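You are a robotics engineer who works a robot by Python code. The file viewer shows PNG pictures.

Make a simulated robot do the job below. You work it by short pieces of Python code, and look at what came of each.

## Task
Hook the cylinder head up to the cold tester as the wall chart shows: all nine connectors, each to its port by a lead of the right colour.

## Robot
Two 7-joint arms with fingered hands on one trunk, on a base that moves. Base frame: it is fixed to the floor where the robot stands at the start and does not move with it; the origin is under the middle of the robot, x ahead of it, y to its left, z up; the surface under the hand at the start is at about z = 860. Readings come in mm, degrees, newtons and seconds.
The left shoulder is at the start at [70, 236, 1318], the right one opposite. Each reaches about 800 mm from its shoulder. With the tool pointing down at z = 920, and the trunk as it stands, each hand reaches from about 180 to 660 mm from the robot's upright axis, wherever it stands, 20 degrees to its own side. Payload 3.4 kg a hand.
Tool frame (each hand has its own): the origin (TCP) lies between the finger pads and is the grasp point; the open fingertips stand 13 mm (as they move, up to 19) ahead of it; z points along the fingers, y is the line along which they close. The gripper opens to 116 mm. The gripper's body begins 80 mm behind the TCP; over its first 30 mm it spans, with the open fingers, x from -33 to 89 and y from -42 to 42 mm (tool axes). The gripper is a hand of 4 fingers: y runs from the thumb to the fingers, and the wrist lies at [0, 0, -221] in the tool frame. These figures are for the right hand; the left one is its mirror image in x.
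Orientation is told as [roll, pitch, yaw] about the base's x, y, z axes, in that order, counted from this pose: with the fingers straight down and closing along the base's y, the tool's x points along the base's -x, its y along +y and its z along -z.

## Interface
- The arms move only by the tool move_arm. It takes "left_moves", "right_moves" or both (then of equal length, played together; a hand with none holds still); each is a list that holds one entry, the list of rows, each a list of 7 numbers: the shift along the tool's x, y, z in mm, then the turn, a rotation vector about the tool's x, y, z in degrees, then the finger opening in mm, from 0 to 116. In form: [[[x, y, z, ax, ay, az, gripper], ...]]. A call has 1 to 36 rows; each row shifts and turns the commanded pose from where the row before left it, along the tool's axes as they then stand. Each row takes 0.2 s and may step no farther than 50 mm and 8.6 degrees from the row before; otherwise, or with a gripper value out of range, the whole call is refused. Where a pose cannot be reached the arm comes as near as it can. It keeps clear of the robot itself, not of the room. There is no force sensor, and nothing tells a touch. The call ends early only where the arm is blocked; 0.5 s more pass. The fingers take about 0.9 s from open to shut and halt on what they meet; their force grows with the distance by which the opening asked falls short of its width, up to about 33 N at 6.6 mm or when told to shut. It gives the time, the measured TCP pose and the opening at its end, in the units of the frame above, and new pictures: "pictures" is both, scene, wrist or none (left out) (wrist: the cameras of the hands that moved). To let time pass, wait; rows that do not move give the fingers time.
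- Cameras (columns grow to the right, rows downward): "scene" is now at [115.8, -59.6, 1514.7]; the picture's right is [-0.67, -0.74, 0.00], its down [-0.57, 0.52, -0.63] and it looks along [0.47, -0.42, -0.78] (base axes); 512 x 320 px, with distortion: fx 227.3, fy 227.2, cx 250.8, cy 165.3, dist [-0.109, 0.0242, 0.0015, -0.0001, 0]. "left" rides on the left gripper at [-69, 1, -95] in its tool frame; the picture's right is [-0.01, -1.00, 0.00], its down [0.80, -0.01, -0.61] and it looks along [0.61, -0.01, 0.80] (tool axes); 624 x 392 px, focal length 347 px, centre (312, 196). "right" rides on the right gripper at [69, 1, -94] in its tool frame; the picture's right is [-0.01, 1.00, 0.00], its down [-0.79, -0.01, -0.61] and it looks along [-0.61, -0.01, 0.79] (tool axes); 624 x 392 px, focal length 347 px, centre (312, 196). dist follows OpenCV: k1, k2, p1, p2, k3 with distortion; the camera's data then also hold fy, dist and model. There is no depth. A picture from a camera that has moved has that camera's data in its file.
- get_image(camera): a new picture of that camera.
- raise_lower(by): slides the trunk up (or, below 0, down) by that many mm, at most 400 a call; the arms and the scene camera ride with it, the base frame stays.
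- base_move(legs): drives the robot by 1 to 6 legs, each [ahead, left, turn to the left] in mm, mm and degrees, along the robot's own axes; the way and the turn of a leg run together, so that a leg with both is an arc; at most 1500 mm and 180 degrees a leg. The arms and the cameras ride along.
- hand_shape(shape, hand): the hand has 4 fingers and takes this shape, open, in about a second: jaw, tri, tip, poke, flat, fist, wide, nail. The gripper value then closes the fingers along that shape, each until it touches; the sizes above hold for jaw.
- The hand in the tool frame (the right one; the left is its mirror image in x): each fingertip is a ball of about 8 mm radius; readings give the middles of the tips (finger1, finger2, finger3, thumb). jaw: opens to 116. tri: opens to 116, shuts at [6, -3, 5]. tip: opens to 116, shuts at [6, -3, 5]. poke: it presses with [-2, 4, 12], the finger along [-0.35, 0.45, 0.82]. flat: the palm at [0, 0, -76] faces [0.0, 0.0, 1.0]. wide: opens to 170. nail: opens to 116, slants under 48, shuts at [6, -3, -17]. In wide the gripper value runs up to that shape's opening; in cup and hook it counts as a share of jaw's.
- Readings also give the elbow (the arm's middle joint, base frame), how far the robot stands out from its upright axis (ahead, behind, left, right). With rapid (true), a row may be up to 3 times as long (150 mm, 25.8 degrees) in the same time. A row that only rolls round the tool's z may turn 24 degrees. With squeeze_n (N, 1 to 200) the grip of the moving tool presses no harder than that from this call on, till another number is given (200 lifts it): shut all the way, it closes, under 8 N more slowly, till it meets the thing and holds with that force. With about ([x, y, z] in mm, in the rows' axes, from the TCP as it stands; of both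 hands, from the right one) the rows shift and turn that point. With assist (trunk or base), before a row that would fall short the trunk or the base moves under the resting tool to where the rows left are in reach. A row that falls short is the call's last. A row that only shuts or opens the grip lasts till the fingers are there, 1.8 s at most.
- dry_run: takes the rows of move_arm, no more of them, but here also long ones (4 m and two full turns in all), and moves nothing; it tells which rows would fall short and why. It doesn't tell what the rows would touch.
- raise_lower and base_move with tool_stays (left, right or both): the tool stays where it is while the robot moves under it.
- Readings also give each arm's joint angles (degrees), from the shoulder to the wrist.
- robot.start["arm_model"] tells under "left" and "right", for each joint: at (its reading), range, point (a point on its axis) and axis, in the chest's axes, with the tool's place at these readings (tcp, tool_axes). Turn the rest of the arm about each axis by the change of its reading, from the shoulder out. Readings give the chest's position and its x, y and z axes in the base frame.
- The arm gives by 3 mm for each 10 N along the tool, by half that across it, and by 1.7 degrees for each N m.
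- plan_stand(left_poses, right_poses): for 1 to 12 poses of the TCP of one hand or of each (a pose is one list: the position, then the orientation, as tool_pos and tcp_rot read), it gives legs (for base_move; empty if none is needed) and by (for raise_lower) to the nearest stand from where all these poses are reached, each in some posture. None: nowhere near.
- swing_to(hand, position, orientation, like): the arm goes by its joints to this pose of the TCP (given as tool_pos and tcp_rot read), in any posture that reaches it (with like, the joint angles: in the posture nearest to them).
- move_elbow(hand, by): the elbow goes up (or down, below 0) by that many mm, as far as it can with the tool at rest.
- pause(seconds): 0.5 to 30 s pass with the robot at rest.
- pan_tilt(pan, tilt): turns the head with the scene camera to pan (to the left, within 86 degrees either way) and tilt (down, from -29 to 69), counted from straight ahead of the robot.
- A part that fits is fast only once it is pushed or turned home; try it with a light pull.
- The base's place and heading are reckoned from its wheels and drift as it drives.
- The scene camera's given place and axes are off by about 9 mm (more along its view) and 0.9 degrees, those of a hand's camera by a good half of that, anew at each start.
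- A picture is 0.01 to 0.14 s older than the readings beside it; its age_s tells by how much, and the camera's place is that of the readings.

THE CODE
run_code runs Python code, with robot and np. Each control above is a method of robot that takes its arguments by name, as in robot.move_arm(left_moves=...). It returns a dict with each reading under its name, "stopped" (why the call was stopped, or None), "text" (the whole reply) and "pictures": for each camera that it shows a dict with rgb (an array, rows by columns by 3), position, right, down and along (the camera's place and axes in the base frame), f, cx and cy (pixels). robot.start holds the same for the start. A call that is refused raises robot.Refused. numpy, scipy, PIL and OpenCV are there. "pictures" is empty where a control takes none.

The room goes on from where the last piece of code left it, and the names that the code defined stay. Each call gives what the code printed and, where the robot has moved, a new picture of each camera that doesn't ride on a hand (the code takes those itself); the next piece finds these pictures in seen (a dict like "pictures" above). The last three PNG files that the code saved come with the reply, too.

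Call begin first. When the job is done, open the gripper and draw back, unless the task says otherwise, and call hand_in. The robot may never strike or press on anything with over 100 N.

Request:
begin()

```text
The code runs in /workdir/runs/start0.
time: 0.0
left_tool_pos: [551.9, -43.8, 1262.8]
left_tcp_rot: [0.1, 0.1, -0.1]
left_gripper_width: 116.1
left_shape: jaw
left_fingertips: [[-18.5, 65.5, 4.8], [18.7, 65.8, 4.1], [19.0, -65.7, 5.0], [-19.1, -65.6, 5.4]]
left_joint angles: [108.3, -18.3, -85.0, 19.8, -83.1, 105.9, -50.2]
left_elbow: [304.9, 121.9, 1400.9]
right_tool_pos: [280.2, -384.1, 1249.2]
right_tcp_rot: [0.0, 0.1, 0.0]
right_gripper_width: 116.0
right_shape: jaw
right_fingertips: [[20.1, 66.1, 4.1], [-18.1, 66.2, 5.5], [-19.2, -65.4, 5.5], [18.9, -66.3, 5.1]]
right_joint angles: [52.3, 115.8, -26.9, 130.2, -59.7, 100.2, 115.9]
right_elbow: [-2.2, -487.6, 1406.0]
trunk travel left (down, up): [-825.0, 115.0]
robot x, y, heading: [-4.8, 1.0, 0.0]
stands out: [647.0, 263.0, 300.0, 564.0]
chest position: [2.9, -2.0, 1317.4]
chest axes: [[1.0, 0.0, -0.0021], [0.0, 1.0, 0.0019], [0.0021, -0.0019, 1.0]]
head pan, tilt: [-42.2, 50.6]
at 0 s; pictures: scene
```

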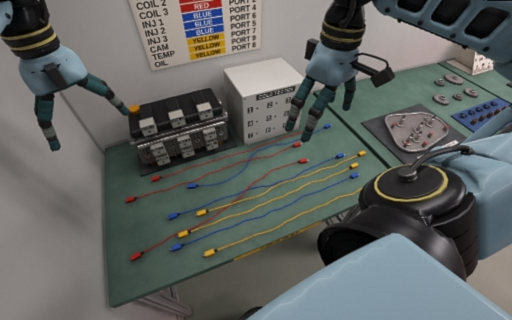

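```python
import json
from PIL import Image
print({k:v for k,v in robot.start.items() if k not in ('pictures','text')})
def save(p,name,s=1):
    im=Image.fromarray(p['rgb'])
    if s!=1: im=im.resize((int(im.width*s),int(im.height*s)),Image.LANCZOS)
    im.save(name+'.png')
for c in ['scene','left','right']:
    r=robot.get_image(camera=c)
    p=r['pictures'][c]
    print({k:v for k,v in p.items() if k!='rgb'})
    save(p,c,2 if c!='scene' else 3)
```

```text
{'stopped': None, 'time': 0.0, 'left_tool_pos': [551.9, -43.8, 1262.8], 'left_tcp_rot': [0.1, 0.1, -0.1], 'left_gripper_width': 116.1, 'left_shape': 'jaw', 'left_fingertips': [[-18.5, 65.5, 4.8], [18.7, 65.8, 4.1], [19.0, -65.7, 5.0], [-19.1, -65.6, 5.4]], 'left_joint angles': [108.3, -18.3, -85.0, 19.8, -83.1, 105.9, -50.2], 'left_elbow': [304.9, 121.9, 1400.9], 'right_tool_pos': [280.2, -384.1, 1249.2], 'right_tcp_rot': [0.0, 0.1, 0.0], 'right_gripper_width': 116.0, 'right_shape': 'jaw', 'right_fingertips': [[20.1, 66.1, 4.1], [-18.1, 66.2, 5.5], [-19.2, -65.4, 5.5], [18.9, -66.3, 5.1]], 'right_joint angles': [52.3, 115.8, -26.9, 130.2, -59.7, 100.2, 115.9], 'right_elbow': [-2.2, -487.6, 1406.0], 'trunk travel left (down, up)': [-825.0, 115.0], 'robot x, y, heading': [-4.8, 1.0, 0.0], 'stands out': [647.0, 263.0, 300.0, 564.0], 'chest position': [2.9, -2.0, 1317.4], 'chest axes': [[1.0, 0.0, -0.0021], [0.0, 1.0, 0.0019], [0.0021, -0.0019, 1.0]], 'head pan, tilt': [-42.2, 50.6], 'arm_model': {'left': {'at': [108.3, -18.32, -84.98, 19.76, -83.13, 105.91, -50.19], 'range': [[-66.0, 170.0], [-23.0, 147.0], [-147.0, 147.0], [2.0, 144.0], [-164.0, 164.0], [-115.0, 115.0], [-172.0, 172.0]], 'point': [[67.2, 171.7, -0.1], [67.2, 238.6, -0.2], [141.1, 212.8, 24.4], [304.2, 125.7, 81.6], [393.4, 88.4, 111.9], [545.7, -38.5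, 169.3], [545.9, -38.7, 114.3]], 'axis': [[0.0, -1.0, 0.0019], [-0.3159, 0.0018, 0.9488], [-0.9007, 0.3137, -0.3005], [0.2886, -0.0849, -0.9537], [-0.7379, 0.6149, -0.2781], [0.6402, 0.7682, -0.0001], [-0.0031, 0.0027, 1.0]], 'slides': [False, False, False, False, False, False, False], 'tcp': [546.4, -39.1, -52.2], 'tool_axes': [[-1.0, 0.0, -0.0031], [0.0, 1.0, -0.0027], [0.0031, -0.0027, -1.0]]}, 'right': {'at': [52.26, 115.79, -26.86, 130.18, -59.69, 100.15, 115.9], 'range': [[-66.0, 170.0], [-23.0, 147.0], [-147.0, 147.0], [2.0, 144.0], [-164.0, 164.0], [-115.0, 115.0], [-172.0, 172.0]], 'point': [[67.2, -166.7, 0.5], [67.2, -233.6, 0.7], [38.9, -307.4, 22.6], [-2.2, -485.3, 86.9], [92.2, -466.8, 118.5], [274.8, -377.8, 155.3], [275.0, -378.0, 100.3]], 'axis': [[0.0, -1.0, 0.0019], [-0.6105, -0.0015, -0.792], [-0.3446, -0.8999, 0.2673], [-0.3604, 0.3897, 0.8475], [0.8846, 0.4311, 0.178], [-0.4375, 0.8992, -0.004], [0.0033, -0.0028, -1.0]], 'slides': [False, False, False, False, False, False, False], 'tcp': [275.5, -378.5, -66.1], 'tool_axes': [[-1.0, -0.0008, -0.0033], [-0.0008, 1.0, -0.0028], [0.0033, -0.0028, -1.0]]}}}
{'position': array([ 115.8,  -59.6, 1514.7]), 'right': array([-0.6717, -0.7408,  0.    ]), 'down': array([-0.5741,  0.5206, -0.632 ]), 'along': array([ 0.4682, -0.4245, -0.775 ]), 'f': 227.3, 'cx': 250.8, 'cy': 165.3, 'fy': 227.2, 'dist': array([-1.09e-01,  2.42e-02,  1.50e-03, -1.00e-04,  0.00e+00]), 'model': 'radial', 'age_s': 0.092}
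{'position': array([ 622.2,  -43.2, 1357.3]), 'right': array([ 0.0094, -1.    , -0.0011]), 'down': array([-0.7935, -0.0081,  0.6085]), 'along': array([-0.6085, -0.0049, -0.7935]), 'f': 347.3, 'cx': 312.0, 'cy': 196.0, 'age_s': 0.076}
{'position': array([ 211.1, -382.9, 1341.8]), 'right': array([9.1e-03, 1.0e+00, 7.0e-04]), 'down': array([ 0.7949, -0.0077,  0.6068]), 'along': array([ 0.6067, -0.0049, -0.7949]), 'f': 347.3, 'cx': 312.0, 'cy': 196.0, 'age_s': 0.088}
at 0 s; pictures: scene.png, left.png, right.png
```

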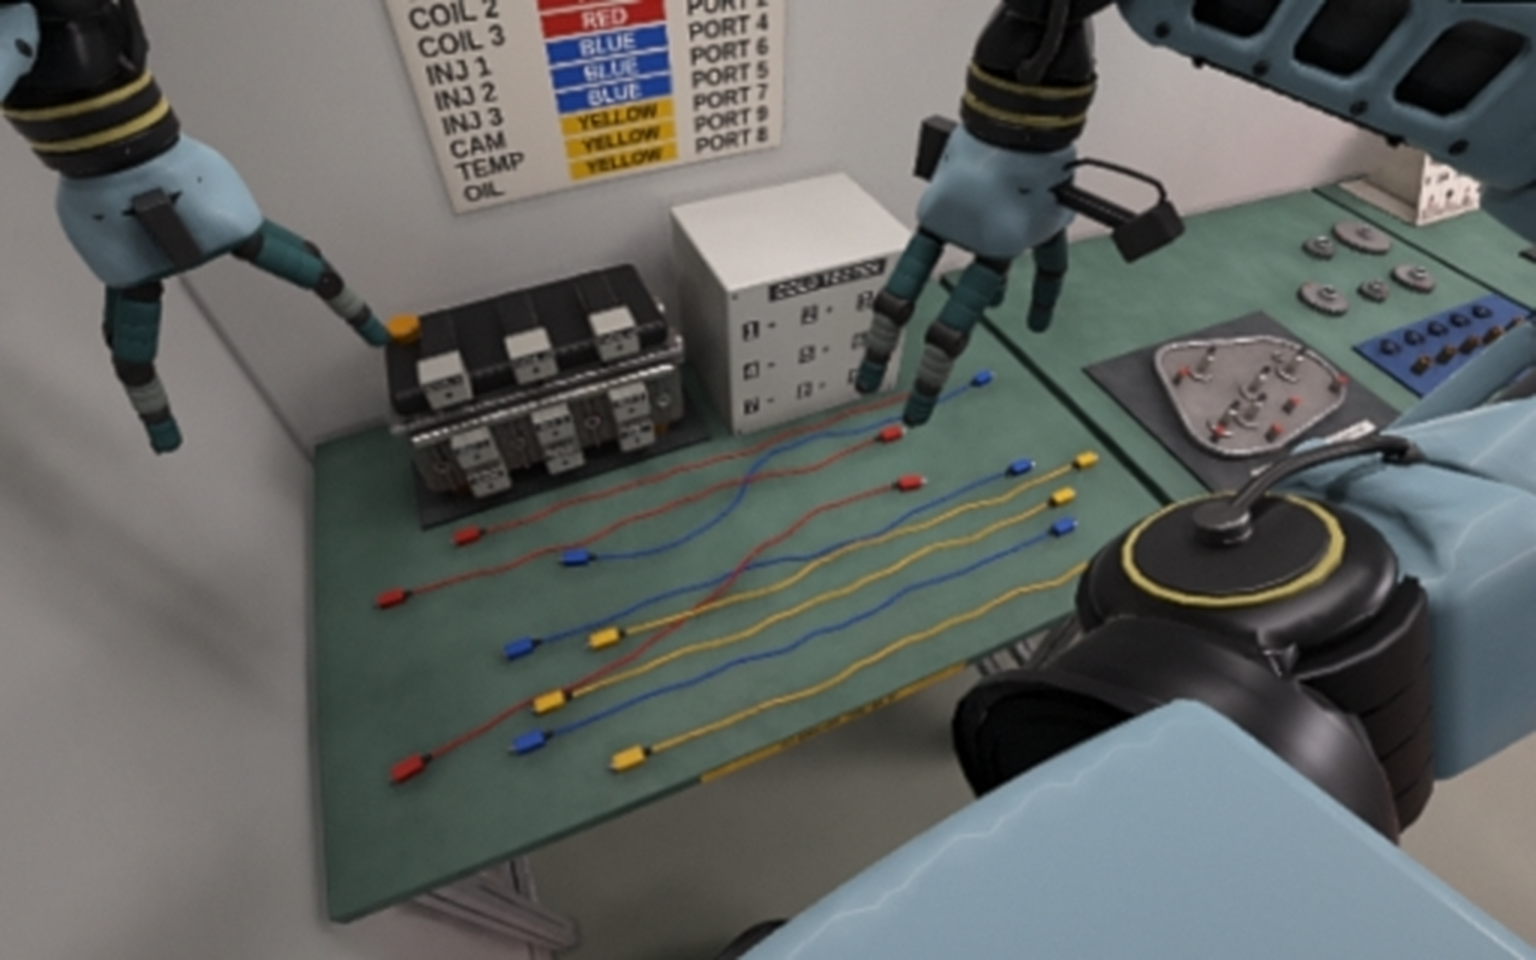

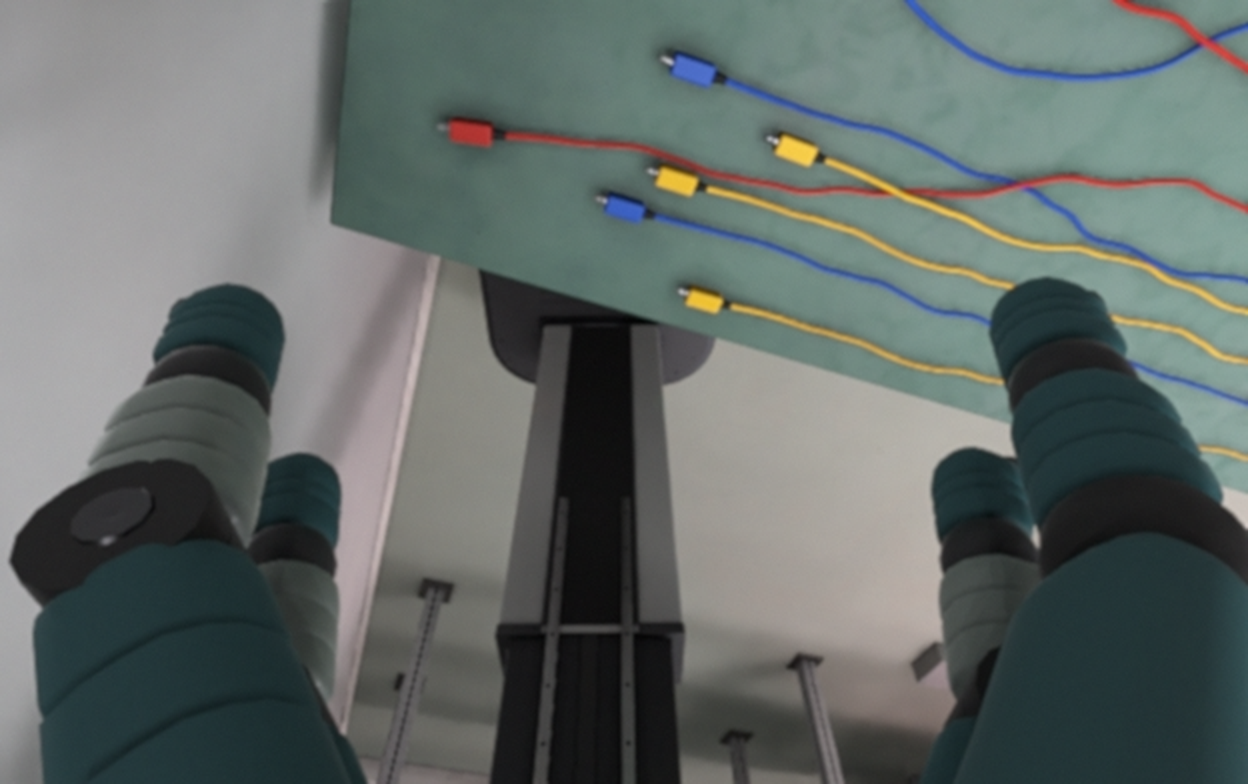

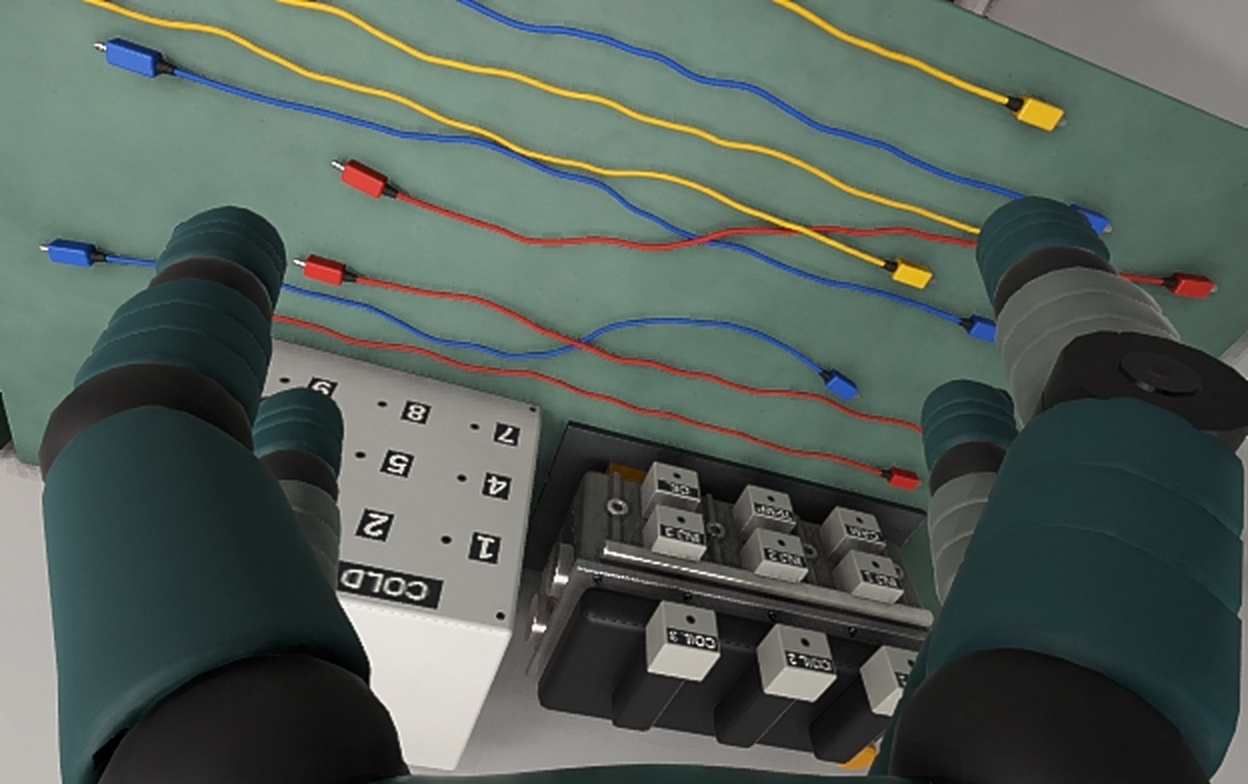

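```python
import time
r=robot.pan_tilt(pan=-30,tilt=25)
save(r['pictures']['scene'],'a',3)
print({k:v for k,v in r['pictures']['scene'].items() if k!='rgb'})
r=robot.pan_tilt(pan=20,tilt=50)
save(r['pictures']['scene'],'b',2)
r=robot.pan_tilt(pan=-25,tilt=50)
save(r['pictures']['scene'],'c',3)
print({k:v for k,v in r['pictures']['scene'].items() if k!='rgb'})
print(r['text'])
```

```text
{'position': array([ 143. ,  -55. , 1557.5]), 'right': array([-5.013e-01, -8.653e-01, -6.000e-04]), 'down': array([-0.3678,  0.2137, -0.905 ]), 'along': array([ 0.7832, -0.4535, -0.4254]), 'f': 227.3, 'cx': 250.8, 'cy': 165.3, 'fy': 227.2, 'dist': array([-1.09e-01,  2.42e-02,  1.50e-03, -1.00e-04,  0.00e+00]), 'model': 'radial', 'age_s': 0.091}
{'position': array([ 130.5,  -38.8, 1515.8]), 'right': array([-4.217e-01, -9.067e-01, -8.000e-04]), 'down': array([-0.6953,  0.3239, -0.6416]), 'along': array([ 0.582 , -0.27  , -0.7671]), 'f': 227.3, 'cx': 250.8, 'cy': 165.3, 'fy': 227.2, 'dist': array([-1.09e-01,  2.42e-02,  1.50e-03, -1.00e-04,  0.00e+00]), 'model': 'radial', 'age_s': 0.088}
time: 4.4
left_tool_pos: [552.3, -43.7, 1262.6]
left_tcp_rot: [0.1, 0.1, -0.1]
left_gripper_width: 116.1
left_shape: jaw
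left_fingertips: [[-18.5, 65.5, 4.8], [18.7, 65.8, 4.1], [19.0, -65.7, 5.0], [-19.1, -65.6, 5.4]]
left_joint angles: [108.4, -19.2, -85.1, 18.1, -83.2, 106.0, -51.0]
left_elbow: [306.3, 120.3, 1399.1]
right_tool_pos: [280.1, -384.0, 1249.5]
right_tcp_rot: [0.0, 0.1, 0.0]
right_gripper_width: 116.0
right_shape: jaw
right_fingertips: [[20.1, 66.1, 4.1], [-18.1, 66.2, 5.5], [-19.2, -65.4, 5.5], [18.9, -66.3, 5.1]]
right_joint angles: [52.2, 115.8, -26.8, 130.1, -59.6, 100.2, 115.9]
right_elbow: [-2.2, -487.6, 1406.0]
trunk travel left (down, up): [-825.0, 115.0]
robot x, y, heading: [-4.8, 1.0, 0.0]
stands out: [648.0, 263.0, 301.0, 564.0]
chest position: [2.9, -2.0, 1317.4]
chest axes: [[1.0, 0.0, -0.0021], [0.0, 1.0, 0.0019], [0.0021, -0.0019, 1.0]]
head pan, tilt: [-24.9, 49.9]
at 4 s; pictures: scene, a.png, b.png, c.png
```

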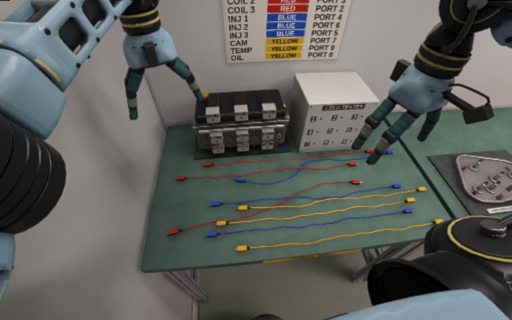

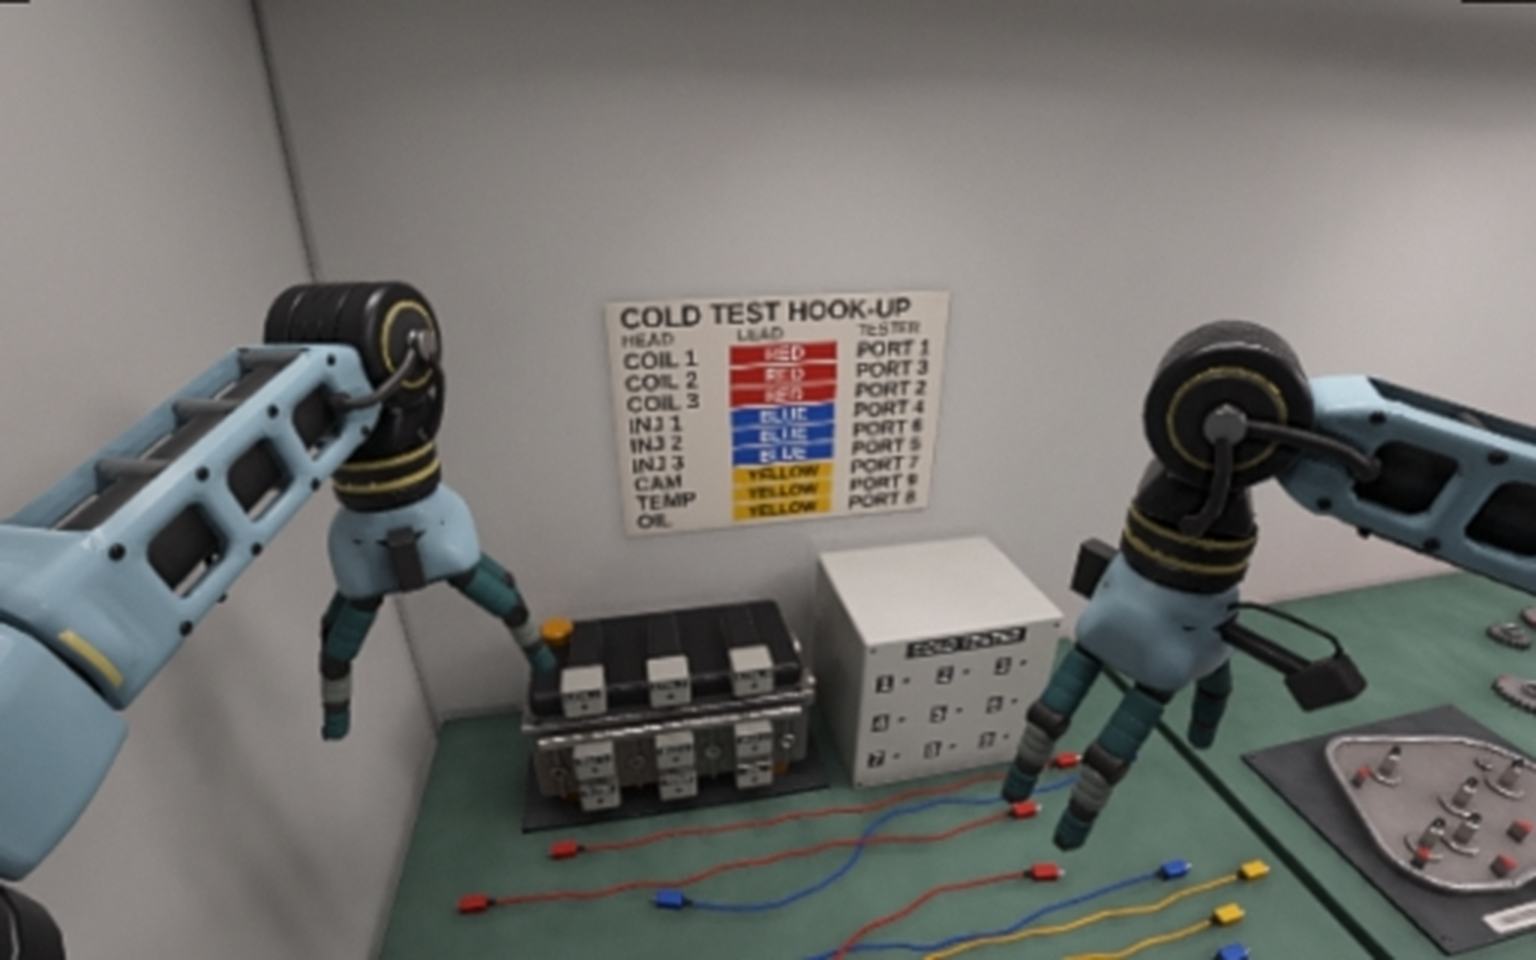

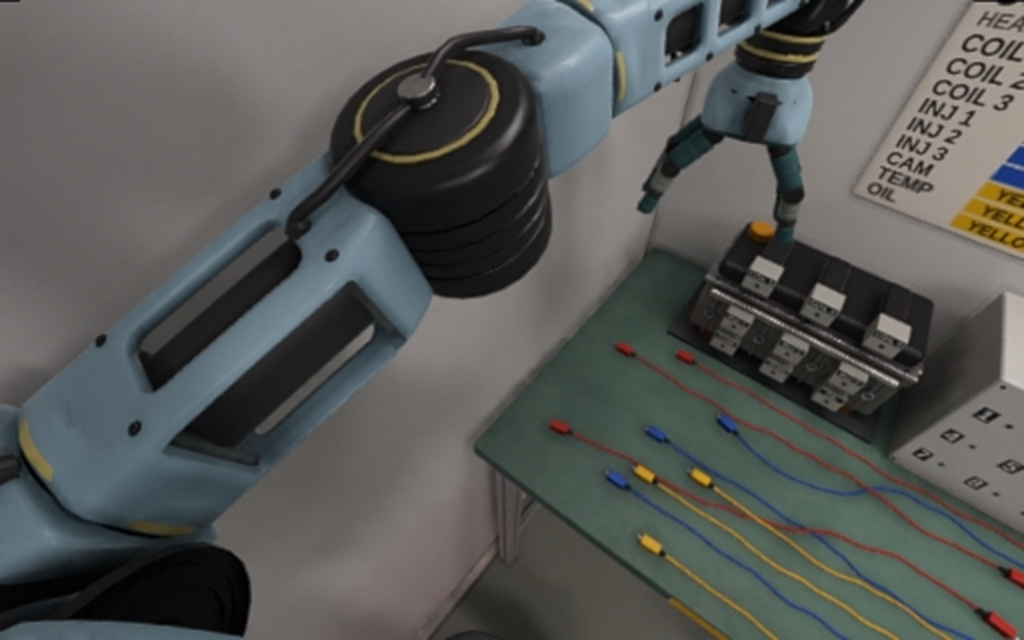

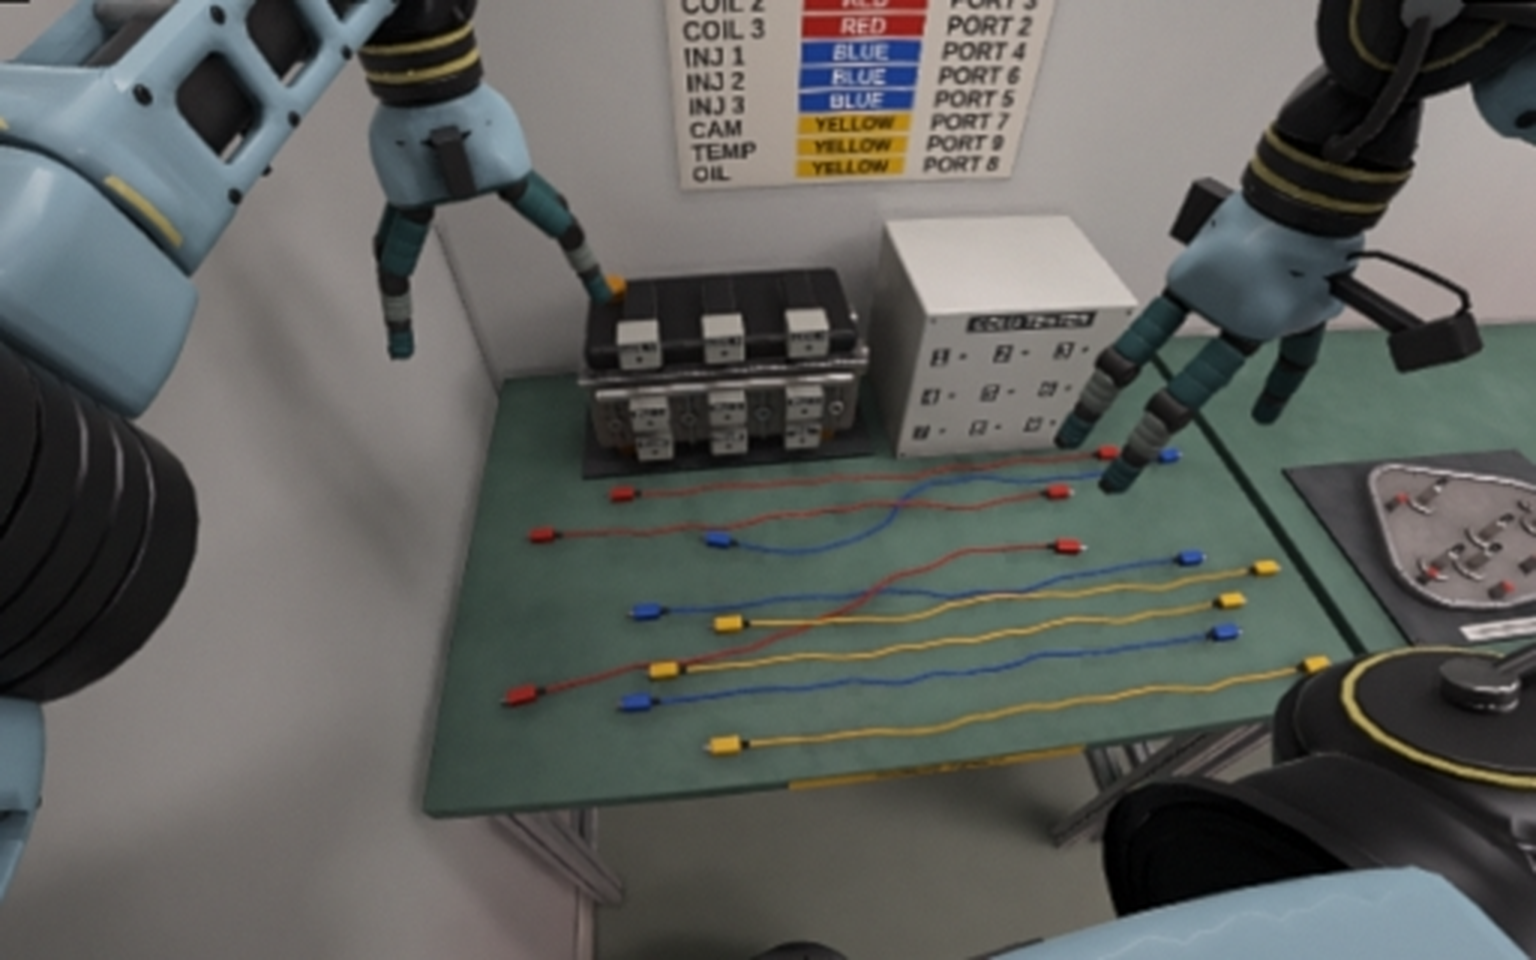

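```python
import cv2
from scipy.spatial.transform import Rotation as Rot
np.set_printoptions(precision=1,suppress=True,linewidth=160)
def ray(p,u,v):
    if 'dist' in p and p.get('dist') is not None:
        K=np.array([[p['f'],0,p['cx']],[0,p.get('fy',p['f']),p['cy']],[0,0,1]])
        x,y=cv2.undistortPoints(np.array([[[u,v]]],float),K,np.array(p['dist'],float))[0,0]
    else:
        x,y=(u-p['cx'])/p['f'],(v-p['cy'])/p['f']
    d=x*np.array(p['right'])+y*np.array(p['down'])+np.array(p['along'])
    return np.array(p['position'],float),d/np.linalg.norm(d)
def onz(p,u,v,z=860):
    o,d=ray(p,u,v); return o+d*(z-o[2])/d[2]
def proj(p,X):
    X=np.atleast_2d(np.array(X,float))-p['position']
    c=np.stack([X@p['right'],X@p['down'],X@p['along']],1)
    x,y=c[:,0]/c[:,2],c[:,1]/c[:,2]
    if 'dist' in p and p.get('dist') is not None:
        k1,k2,p1,p2,k3=p['dist']; r2=x*x+y*y; g=1+k1*r2+k2*r2*r2+k3*r2**3
        x,y=x*g+2*p1*x*y+p2*(r2+2*x*x),y*g+p1*(r2+2*y*y)+2*p2*x*y
    return np.stack([p['cx']+p['f']*x,p['cy']+p.get('fy',p['f'])*y],1)
def tri(rs):
    A=np.zeros((3,3));b=np.zeros(3)
    for o,d in rs:
        M=np.eye(3)-np.outer(d,d);A+=M;b+=M@o
    X=np.linalg.solve(A,b)
    return X,[float(np.linalg.norm(np.cross(X-o,d))) for o,d in rs]
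pc=r['pictures']['scene']
for n,(u,v) in dict(tabFL=(425,807),tabBL=(503,379),tabFR=(1270,717),tabBR=(1150,345),matFL=(583,477),matFR=(872,452),testFL=(897,457),testFR=(1060,446),
  r1L=(622,494),r2L=(541,535),b1L=(718,540),b2L=(646,612),y1L=(728,624),y2L=(663,670),r3L=(520,696),b3L=(635,703),y3L=(725,745),
  r1R=(1107,453),b1R=(1168,456),r2R=(1057,492),r3R=(1068,547),b2R=(1189,558),y1R=(1265,568),y2R=(1229,600),b3R=(1224,633),y3R=(1315,664)).items():
    print(n,onz(pc,u/3-.33,v/3-.33,860 if len(n)>3 else 867))
```

```text
tabFL [414.3 170.1 860. ]
tabBL [995.9 -26.8 860. ]
tabFR [ 129.3 -632.8  860. ]
tabBR [ 648.6 -990.4  860. ]
matFL [751.8 -83.9 860. ]
matFR [ 632.1 -445.8  860. ]
testFL [ 610.3 -471.3  860. ]
testFR [ 533.4 -689.   860. ]
r1L [ 696.4 -120.3  867. ]
r2L [676.3 -11.6 867. ]
b1L [ 580.3 -201.4  867. ]
b2L [523.7 -91.8 867. ]
y1L [ 472.6 -167.2  867. ]
y2L [451.3 -84.7 867. ]
r3L [484.1  58.4 867. ]
b3L [429.1 -46.6 867. ]
y3L [ 352.5 -111.4  867. ]
r1R [ 491.3 -733.9  867. ]
b1R [ 450.5 -810.7  867. ]
r2R [ 466.9 -621.7  867. ]
r3R [ 393.5 -575.1  867. ]
b2R [ 315.  -702.3  867. ]
y1R [ 261.1 -780.6  867. ]
y2R [ 250.3 -700.5  867. ]
b3R [ 222.5 -659.6  867. ]
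y3R [ 146.4 -725.9  867. ]
at 4 s; pictures: none, as the robot has not moved
```

```python
pl=robot.get_image(camera='left')['pictures']['left']
th=np.radians(-19.5); N=np.array([np.cos(th),np.sin(th),0]); L=np.array([-np.sin(th),np.cos(th),0])
for u,v in [(440,258),(400,450),(348,730)]:
    X=onz(pl,u/2,v/2,0); print('wall floor',X,X@N,X@L)
for u,v in [(332,222),(352,2),(1240,490)]:
    X=onz(pl,u/2,v/2,860); print('table',X,X@N,X@L)
for u,v in [(480,272),(490,340),(530,382),(670,382),(714,342)]:
    X=onz(pl,u/2,v/2,250); print('base',X,X@N,X@L)
def Z(g,n=1): return [[[0,0,0,0,0,0,g]]*n]
for sh in ['tri','tip','nail']:
    r=robot.hand_shape(shape=sh,hand='right'); print(sh,r['right_gripper_width'],r['right_fingertips'])
    for g in [60,40,20,0]:
        r=robot.move_arm(right_moves=Z(g),pictures='both'); print(g,r['right_gripper_width'],r['right_fingertips'])
        if g==20:
            a=r['pictures']['right']['rgb']; b=cv2.resize(r['pictures']['scene']['rgb'][0:196,312:512],(400,392),interpolation=cv2.INTER_CUBIC)
            Image.fromarray(np.hstack([a,b])).resize((1536,588)).save(sh+'.png')
```

```text
wall floor [-61.8 348.2   0. ] -174.46435999043803 307.5999940874862
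wall floor [-619.6  538.2    0. ] -763.7075181595612 300.4970582200689
wall floor [-2113.2  1022.      0. ] -2333.155370592381 258.0073965235789
table [401.3 177.6 860. ] 318.9760649111901 301.4087432417465
table [549.1 128.6 860. ] 474.6823426796824 304.55771058321017
table [ 122.8 -668.9  860. ] 339.0558456374387 -589.4961284287729
base [ 37.7 209.2 250. ] -34.25286741170887 209.7579613951871
base [-106.2  207.   250. ] -169.22541595554338 159.63815283518474
base [-205.1  138.2  250. ] -239.46698121279533 61.76243214899145
base [-202.1 -140.2  250. ] -143.66523820348354 -199.62768439848912
base [-106.2 -219.2  250. ] -26.901549767802706 -242.11716076158888
tri 116.0 [[20.1, 66.1, 4.1], [-18.1, 66.2, 5.5], [-19.2, -65.4, 5.5], [18.9, -66.3, 5.1]]
60 60.3 [[19.4, 39.1, 4.4], [-18.8, 37.6, 5.0], [-19.1, -38.6, 4.8], [19.3, -37.6, 4.9]]
40 39.3 [[19.8, 27.9, 4.9], [-18.8, 27.4, 5.7], [-19.3, -27.9, 4.4], [18.7, -27.7, 5.4]]
20 18.7 [[18.5, 13.8, 2.8], [-19.1, 14.4, 3.0], [-19.0, -14.3, 3.3], [18.8, -16.2, 4.1]]
0 0.0 [[18.4, 4.4, 5.2], [-18.8, 3.5, 4.1], [-19.9, -4.3, 4.2], [19.4, -4.3, 2.9]]
tip 114.0 [[19.0, 57.0, 8.0], [-19.3, 57.0, 7.5], [-18.9, -56.7, 8.3], [18.8, -62.2, 4.4]]
60 59.2 [[18.6, 36.1, 5.4], [-19.3, 36.5, 4.9], [-18.8, -37.0, 5.0], [19.0, -38.0, 4.8]]
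40 38.5 [[18.7, 27.3, 5.5], [-19.5, 27.0, 4.2], [-18.7, -27.8, 3.3], [18.8, -27.2, 5.7]]
20 19.7 [[18.9, 17.1, 4.8], [-19.2, 16.4, 3.7], [-18.8, -16.1, 3.8], [19.7, -15.8, 4.1]]
0 0.3 [[19.1, 6.5, 5.1], [-19.3, 4.2, 3.5], [-18.9, -4.9, 2.4], [19.1, -3.0, 3.9]]
nail 114.0 [[19.5, 56.3, 8.3], [-19.6, 55.8, 7.9], [-19.3, -56.3, 8.1], [18.9, -62.5, 5.5]]
60 57.9 [[18.7, 24.2, -8.0], [-18.7, 24.4, -7.3], [-19.1, -24.0, -7.6], [19.5, -30.2, -6.7]]
40 40.0 [[18.8, 26.7, -16.2], [-19.1, 26.2, -16.7], [-19.5, -26.0, -16.0], [19.0, -25.8, -15.9]]
20 19.9 [[18.4, 17.8, -17.4], [-18.8, 18.8, -17.6], [-19.2, -17.3, -17.8], [18.1, -18.6, -16.6]]
0 0.0 [[18.7, 5.5, -18.3], [-19.3, 5.6, -18.5], [-19.2, -4.8, -19.0], [19.0, -4.2, -19.0]]
at 25 s; pictures: scene, tri.png, tip.png, nail.png
```

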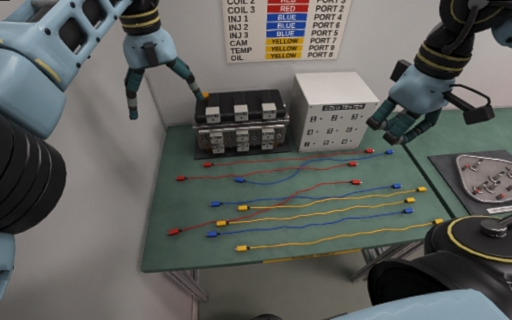

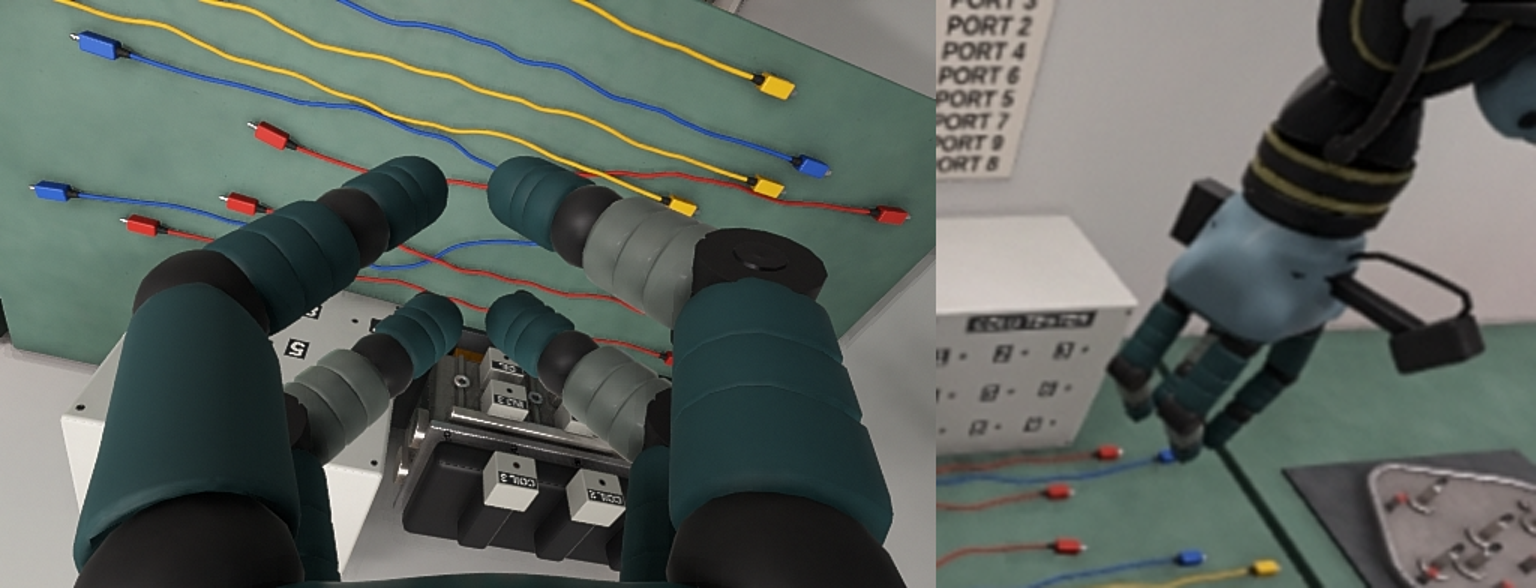

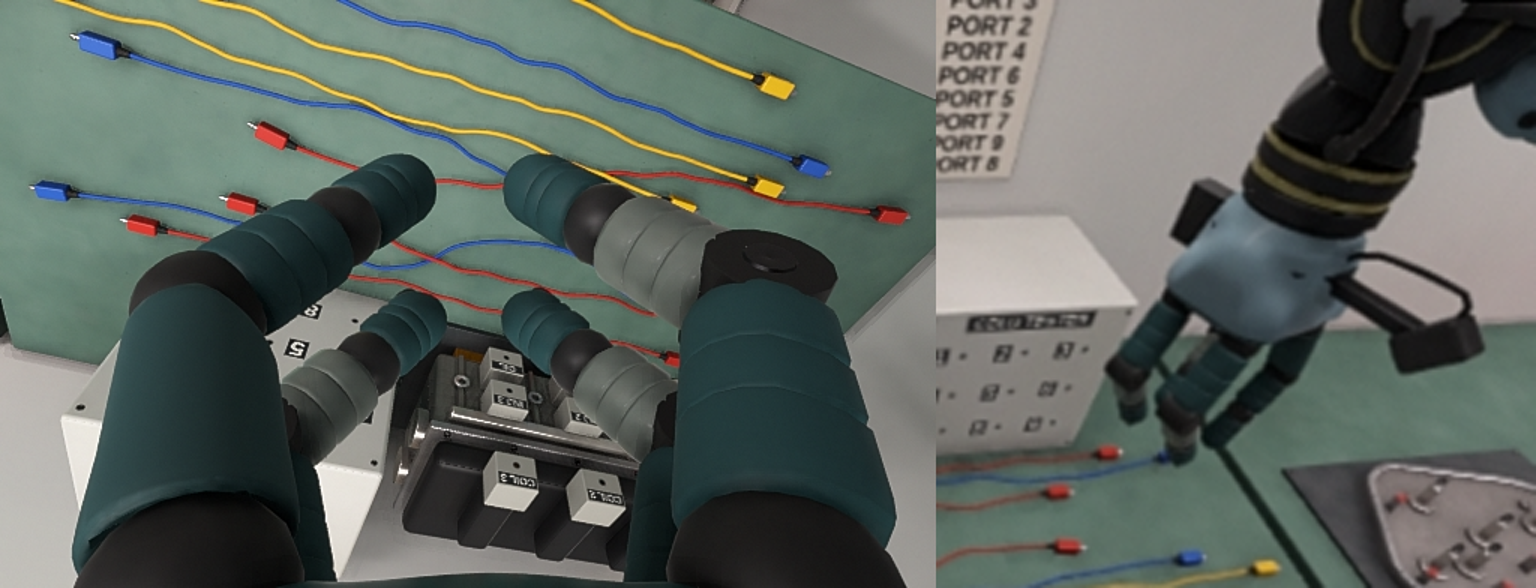

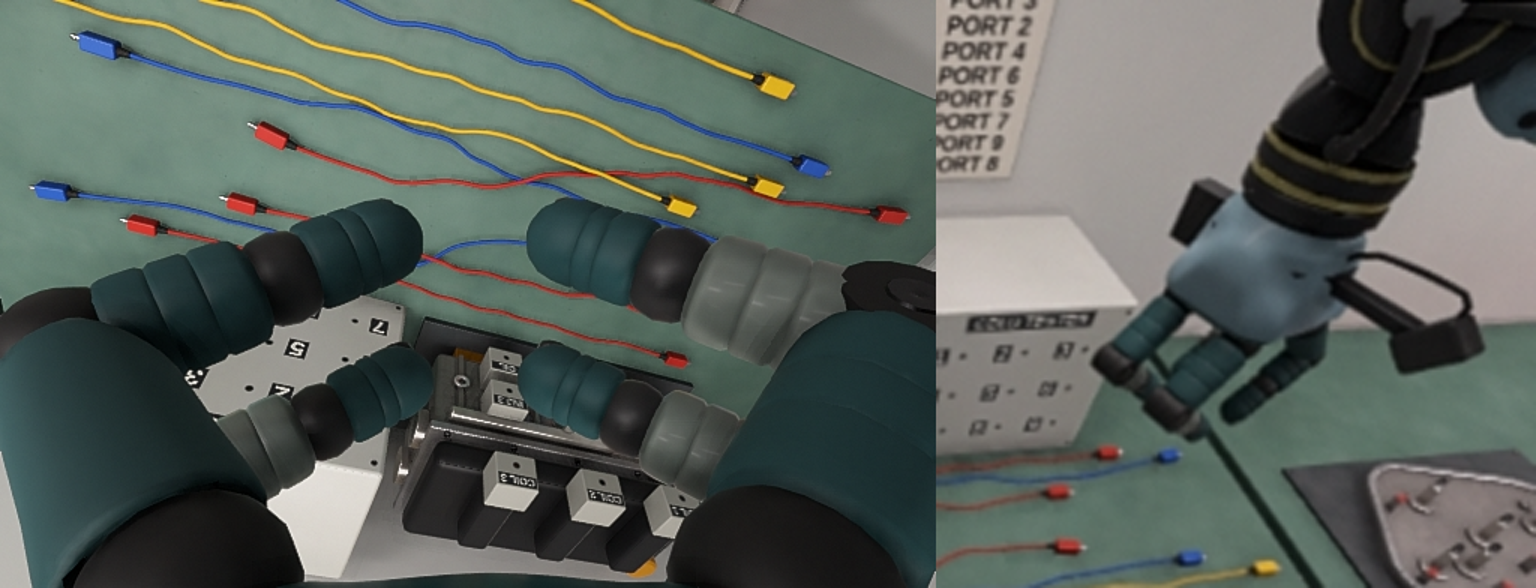

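```python
r=robot.hand_shape(shape='jaw',hand='right')
r=robot.pan_tilt(pan=-85,tilt=60); save(r['pictures']['scene'],'a',2)
r=robot.pan_tilt(pan=-20,tilt=69); save(r['pictures']['scene'],'b',2)
r=robot.pan_tilt(pan=-85,tilt=20); save(r['pictures']['scene'],'c',2)
r=robot.pan_tilt(pan=-20,tilt=52)
```

```text
at 33 s; pictures: scene, a.png, b.png, c.png
```

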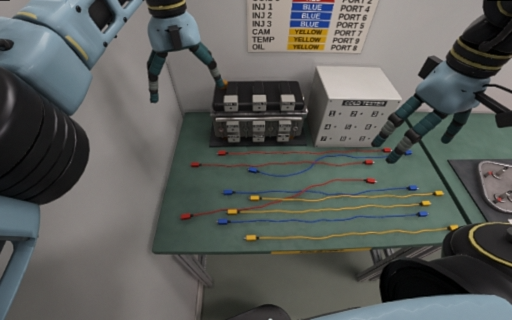

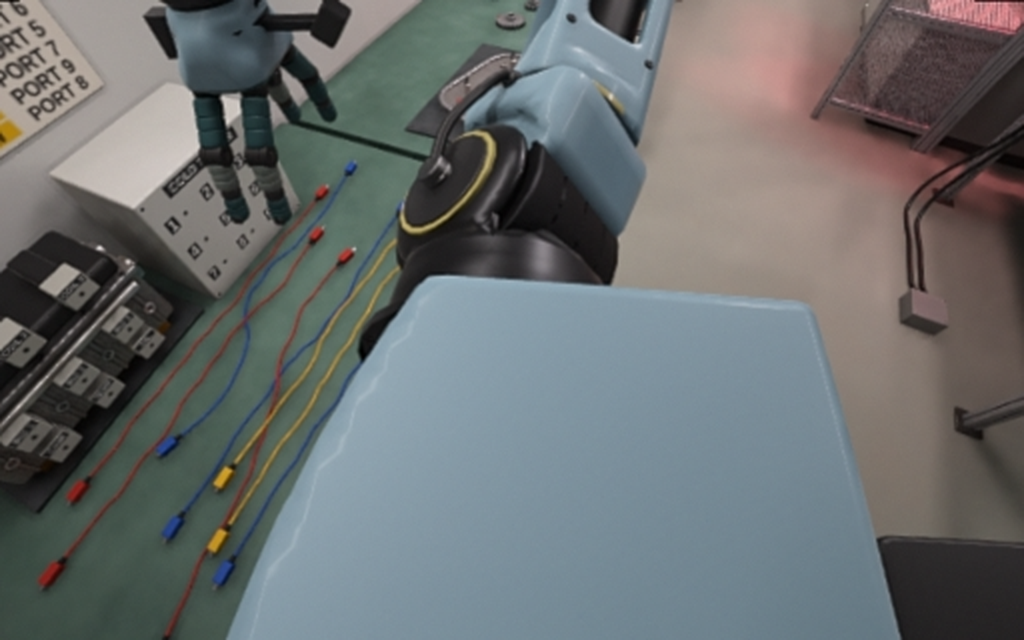

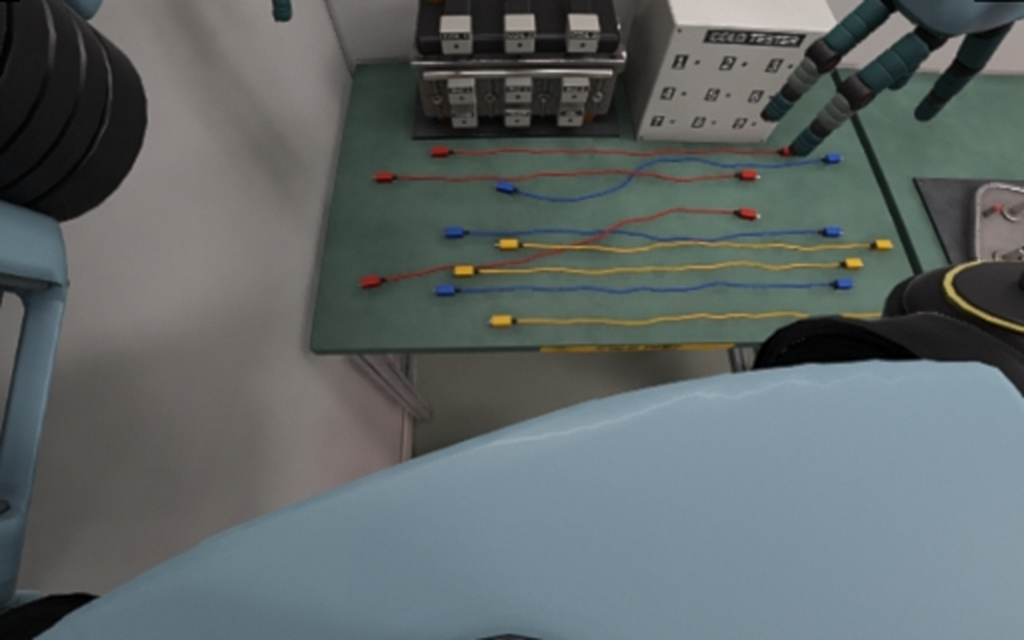

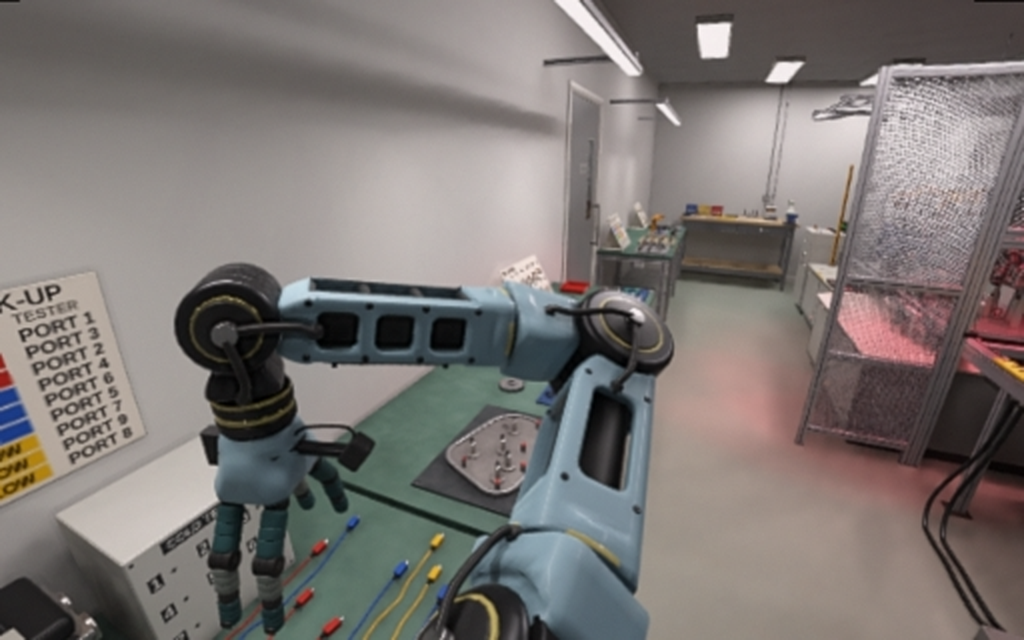

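```python
r=robot.base_move(legs=[[-77,-217,0],[0,0,-19.7]])
print(r['text'])
r=robot.pan_tilt(pan=0,tilt=52); save(r['pictures']['scene'],'a',3)
```

```text
time: 35.8
left_tool_pos: [431.8, -438.9, 1263.1]
left_tcp_rot: [0.2, 0.2, -19.7]
left_gripper_width: 116.1
left_shape: jaw
left_fingertips: [[-18.5, 65.5, 4.8], [18.7, 65.8, 4.1], [19.0, -65.7, 5.0], [-19.1, -65.6, 5.4]]
left_joint angles: [108.3, -18.9, -85.1, 18.7, -83.2, 106.1, -50.7]
left_elbow: [254.1, -201.1, 1400.2]
right_tool_pos: [61.6, -665.9, 1250.4]
right_tcp_rot: [0.2, 0.1, -19.6]
right_gripper_width: 115.6
right_shape: jaw
right_fingertips: [[19.4, 66.0, 4.6], [-18.4, 66.8, 5.0], [-18.9, -65.7, 4.9], [18.7, -66.6, 5.0]]
right_joint angles: [52.4, 115.9, -26.7, 130.4, -59.4, 100.2, 116.1]
right_elbow: [-237.8, -674.2, 1404.3]
trunk travel left (down, up): [-825.0, 115.0]
robot x, y, heading: [-75.1, -212.4, -19.3]
stands out: [648.0, 263.0, 301.0, 564.0]
chest position: [-71.8, -214.4, 1318.1]
chest axes: [[0.9419, -0.3358, -0.0026], [0.3359, 0.9419, 0.0016], [0.0019, -0.0023, 1.0]]
head pan, tilt: [-20.0, 52.0]
at 37 s; pictures: scene, a.png
```

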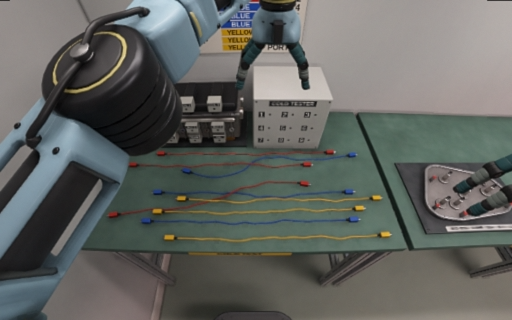

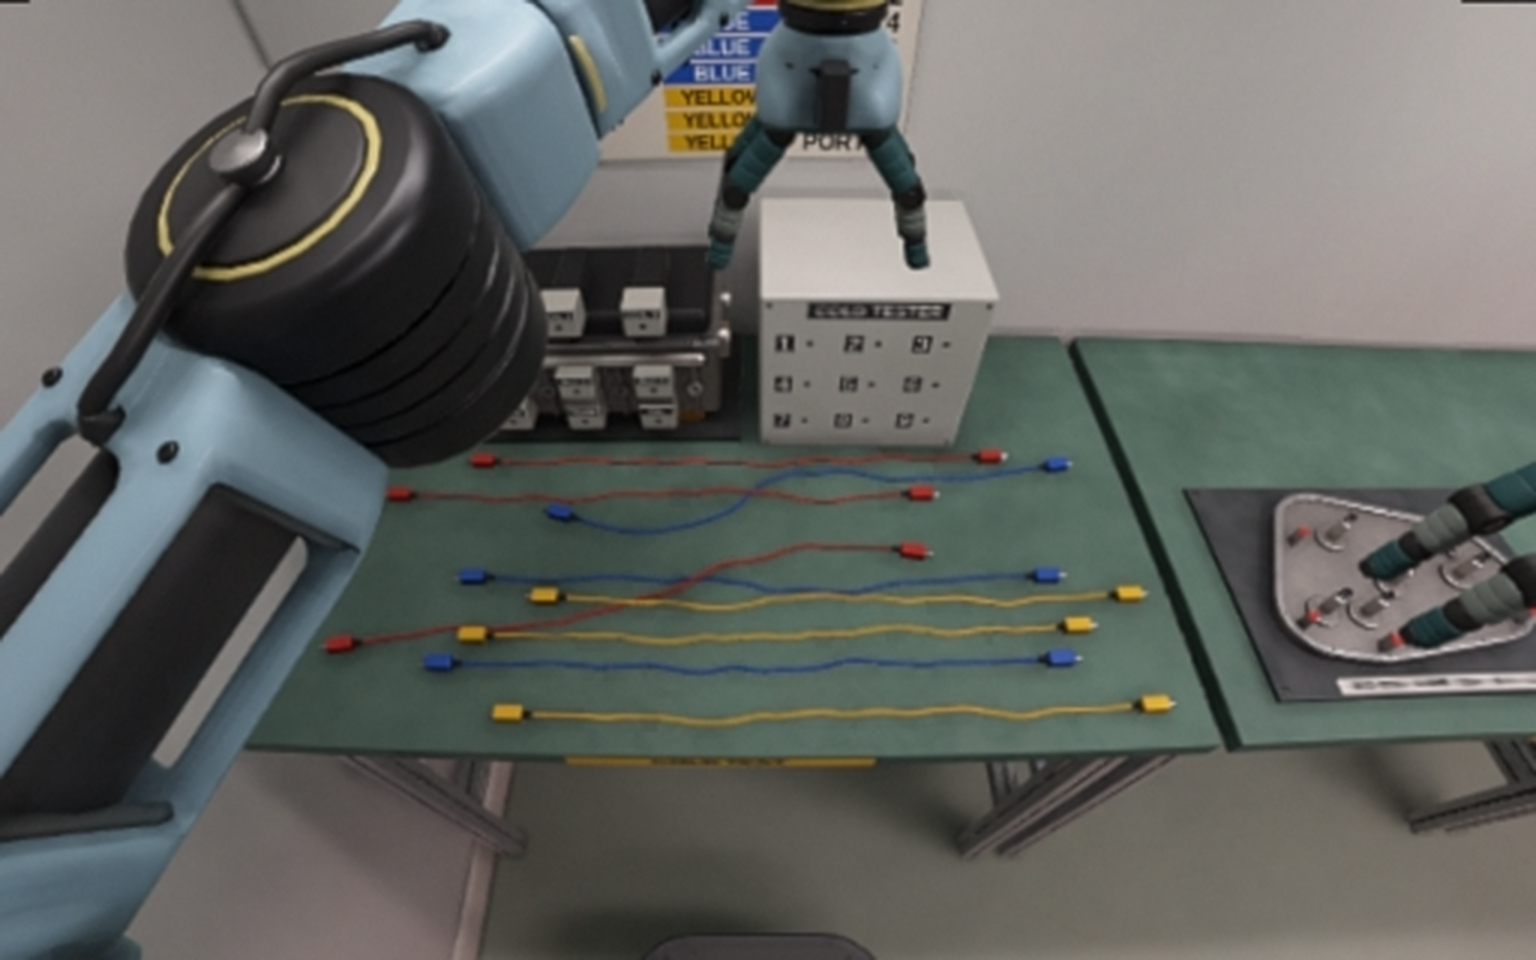

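```python
from scipy.optimize import least_squares
TH=np.radians(-19.5)
RB=Rot.from_euler('z',TH).as_matrix()   # T frame -> base frame
R0=np.diag([-1.,1,-1])
SG={'right':1,'left':-1}
def H(R,p):
    M=np.eye(4);M[:3,:3]=R;M[:3,3]=p;return M
def inv(M):
    return H(M[:3,:3].T,-M[:3,:3].T@M[:3,3])
def pose(r,h):
    R=Rot.from_euler('xyz',r[h+'_tcp_rot'],degrees=True).as_matrix()@R0
    return H(RB.T@R,RB.T@np.array(r[h+'_tool_pos']))
def tobase(M):
    R=RB@M[:3,:3]; return [float(v) for v in RB@M[:3,3]],[float(v) for v in Rot.from_matrix(R@R0.T).as_euler('xyz',degrees=True)]
def chest(r):
    return H(RB.T@np.array(r['chest axes']).T,RB.T@np.array(r['chest position']))
print(r.keys())
print(np.round(chest(r),3).tolist())
AM=robot.start['arm_model']
def fk(h,q,allp=False):
    m=AM[h];M=np.eye(4);pts=[];ax=[]
    for i in range(7):
        a=np.array(m['axis'][i]);a=a/np.linalg.norm(a);p=np.array(m['point'][i])
        pts.append(M[:3,:3]@p+M[:3,3]);ax.append(M[:3,:3]@a)
        R=Rot.from_rotvec(a*np.radians(q[i]-m['at'][i])).as_matrix()
        M=M@H(R,p-R@p)
    T=M@H(np.array(m['tool_axes']).T,m['tcp'])
    return (T,np.array(pts),np.array(ax)) if allp else T
for h in ['left','right']:
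    print(pose(r,h)[:3].round(3).tolist()); print((chest(r)@fk(h,r[h+'_joint angles']))[:3].round(3).tolist())
    T,pts,ax=fk(h,r[h+'_joint angles'],True); print(np.linalg.norm(pts[3]-pts[1]),np.linalg.norm(pts[5]-pts[3]))
```

```text
dict_keys(['stopped', 'text', 'time', 'left_tool_pos', 'left_tcp_rot', 'left_gripper_width', 'left_shape', 'left_fingertips', 'left_joint angles', 'left_elbow', 'right_tool_pos', 'right_tcp_rot', 'right_gripper_width', 'right_shape', 'right_fingertips', 'right_joint angles', 'right_elbow', 'trunk travel left (down, up)', 'robot x, y, heading', 'stands out', 'chest position', 'chest axes', 'head pan, tilt', 'pictures'])
[[1.0, 0.002, 0.002, 3.443], [-0.002, 1.0, -0.002, -226.015], [-0.002, 0.002, 1.0, 1318.9], [0.0, 0.0, 0.0, 1.0]]
[[-1.0, 0.003, -0.002, 552.142], [0.003, 1.0, 0.003, -269.234], [0.002, 0.003, -1.0, 1263.6]]
[[-1.0, 0.002, -0.001, 549.39], [0.002, 1.0, 0.0, -266.187], [0.0, 0.0, -1.0, 1265.892]]
274.96663644841 304.9183166773069
[[-1.0, 0.002, -0.002, 279.604], [0.002, 1.0, 0.003, -606.239], [0.002, 0.003, -1.0, 1250.5]]
[[-1.0, -0.0, 0.0, 276.892], [-0.0, 1.0, 0.0, -603.674], [-0.0, 0.0, -1.0, 1251.863]]
274.9539775788836 304.89969725420485
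at 37 s; pictures: none, as the robot has not moved
```

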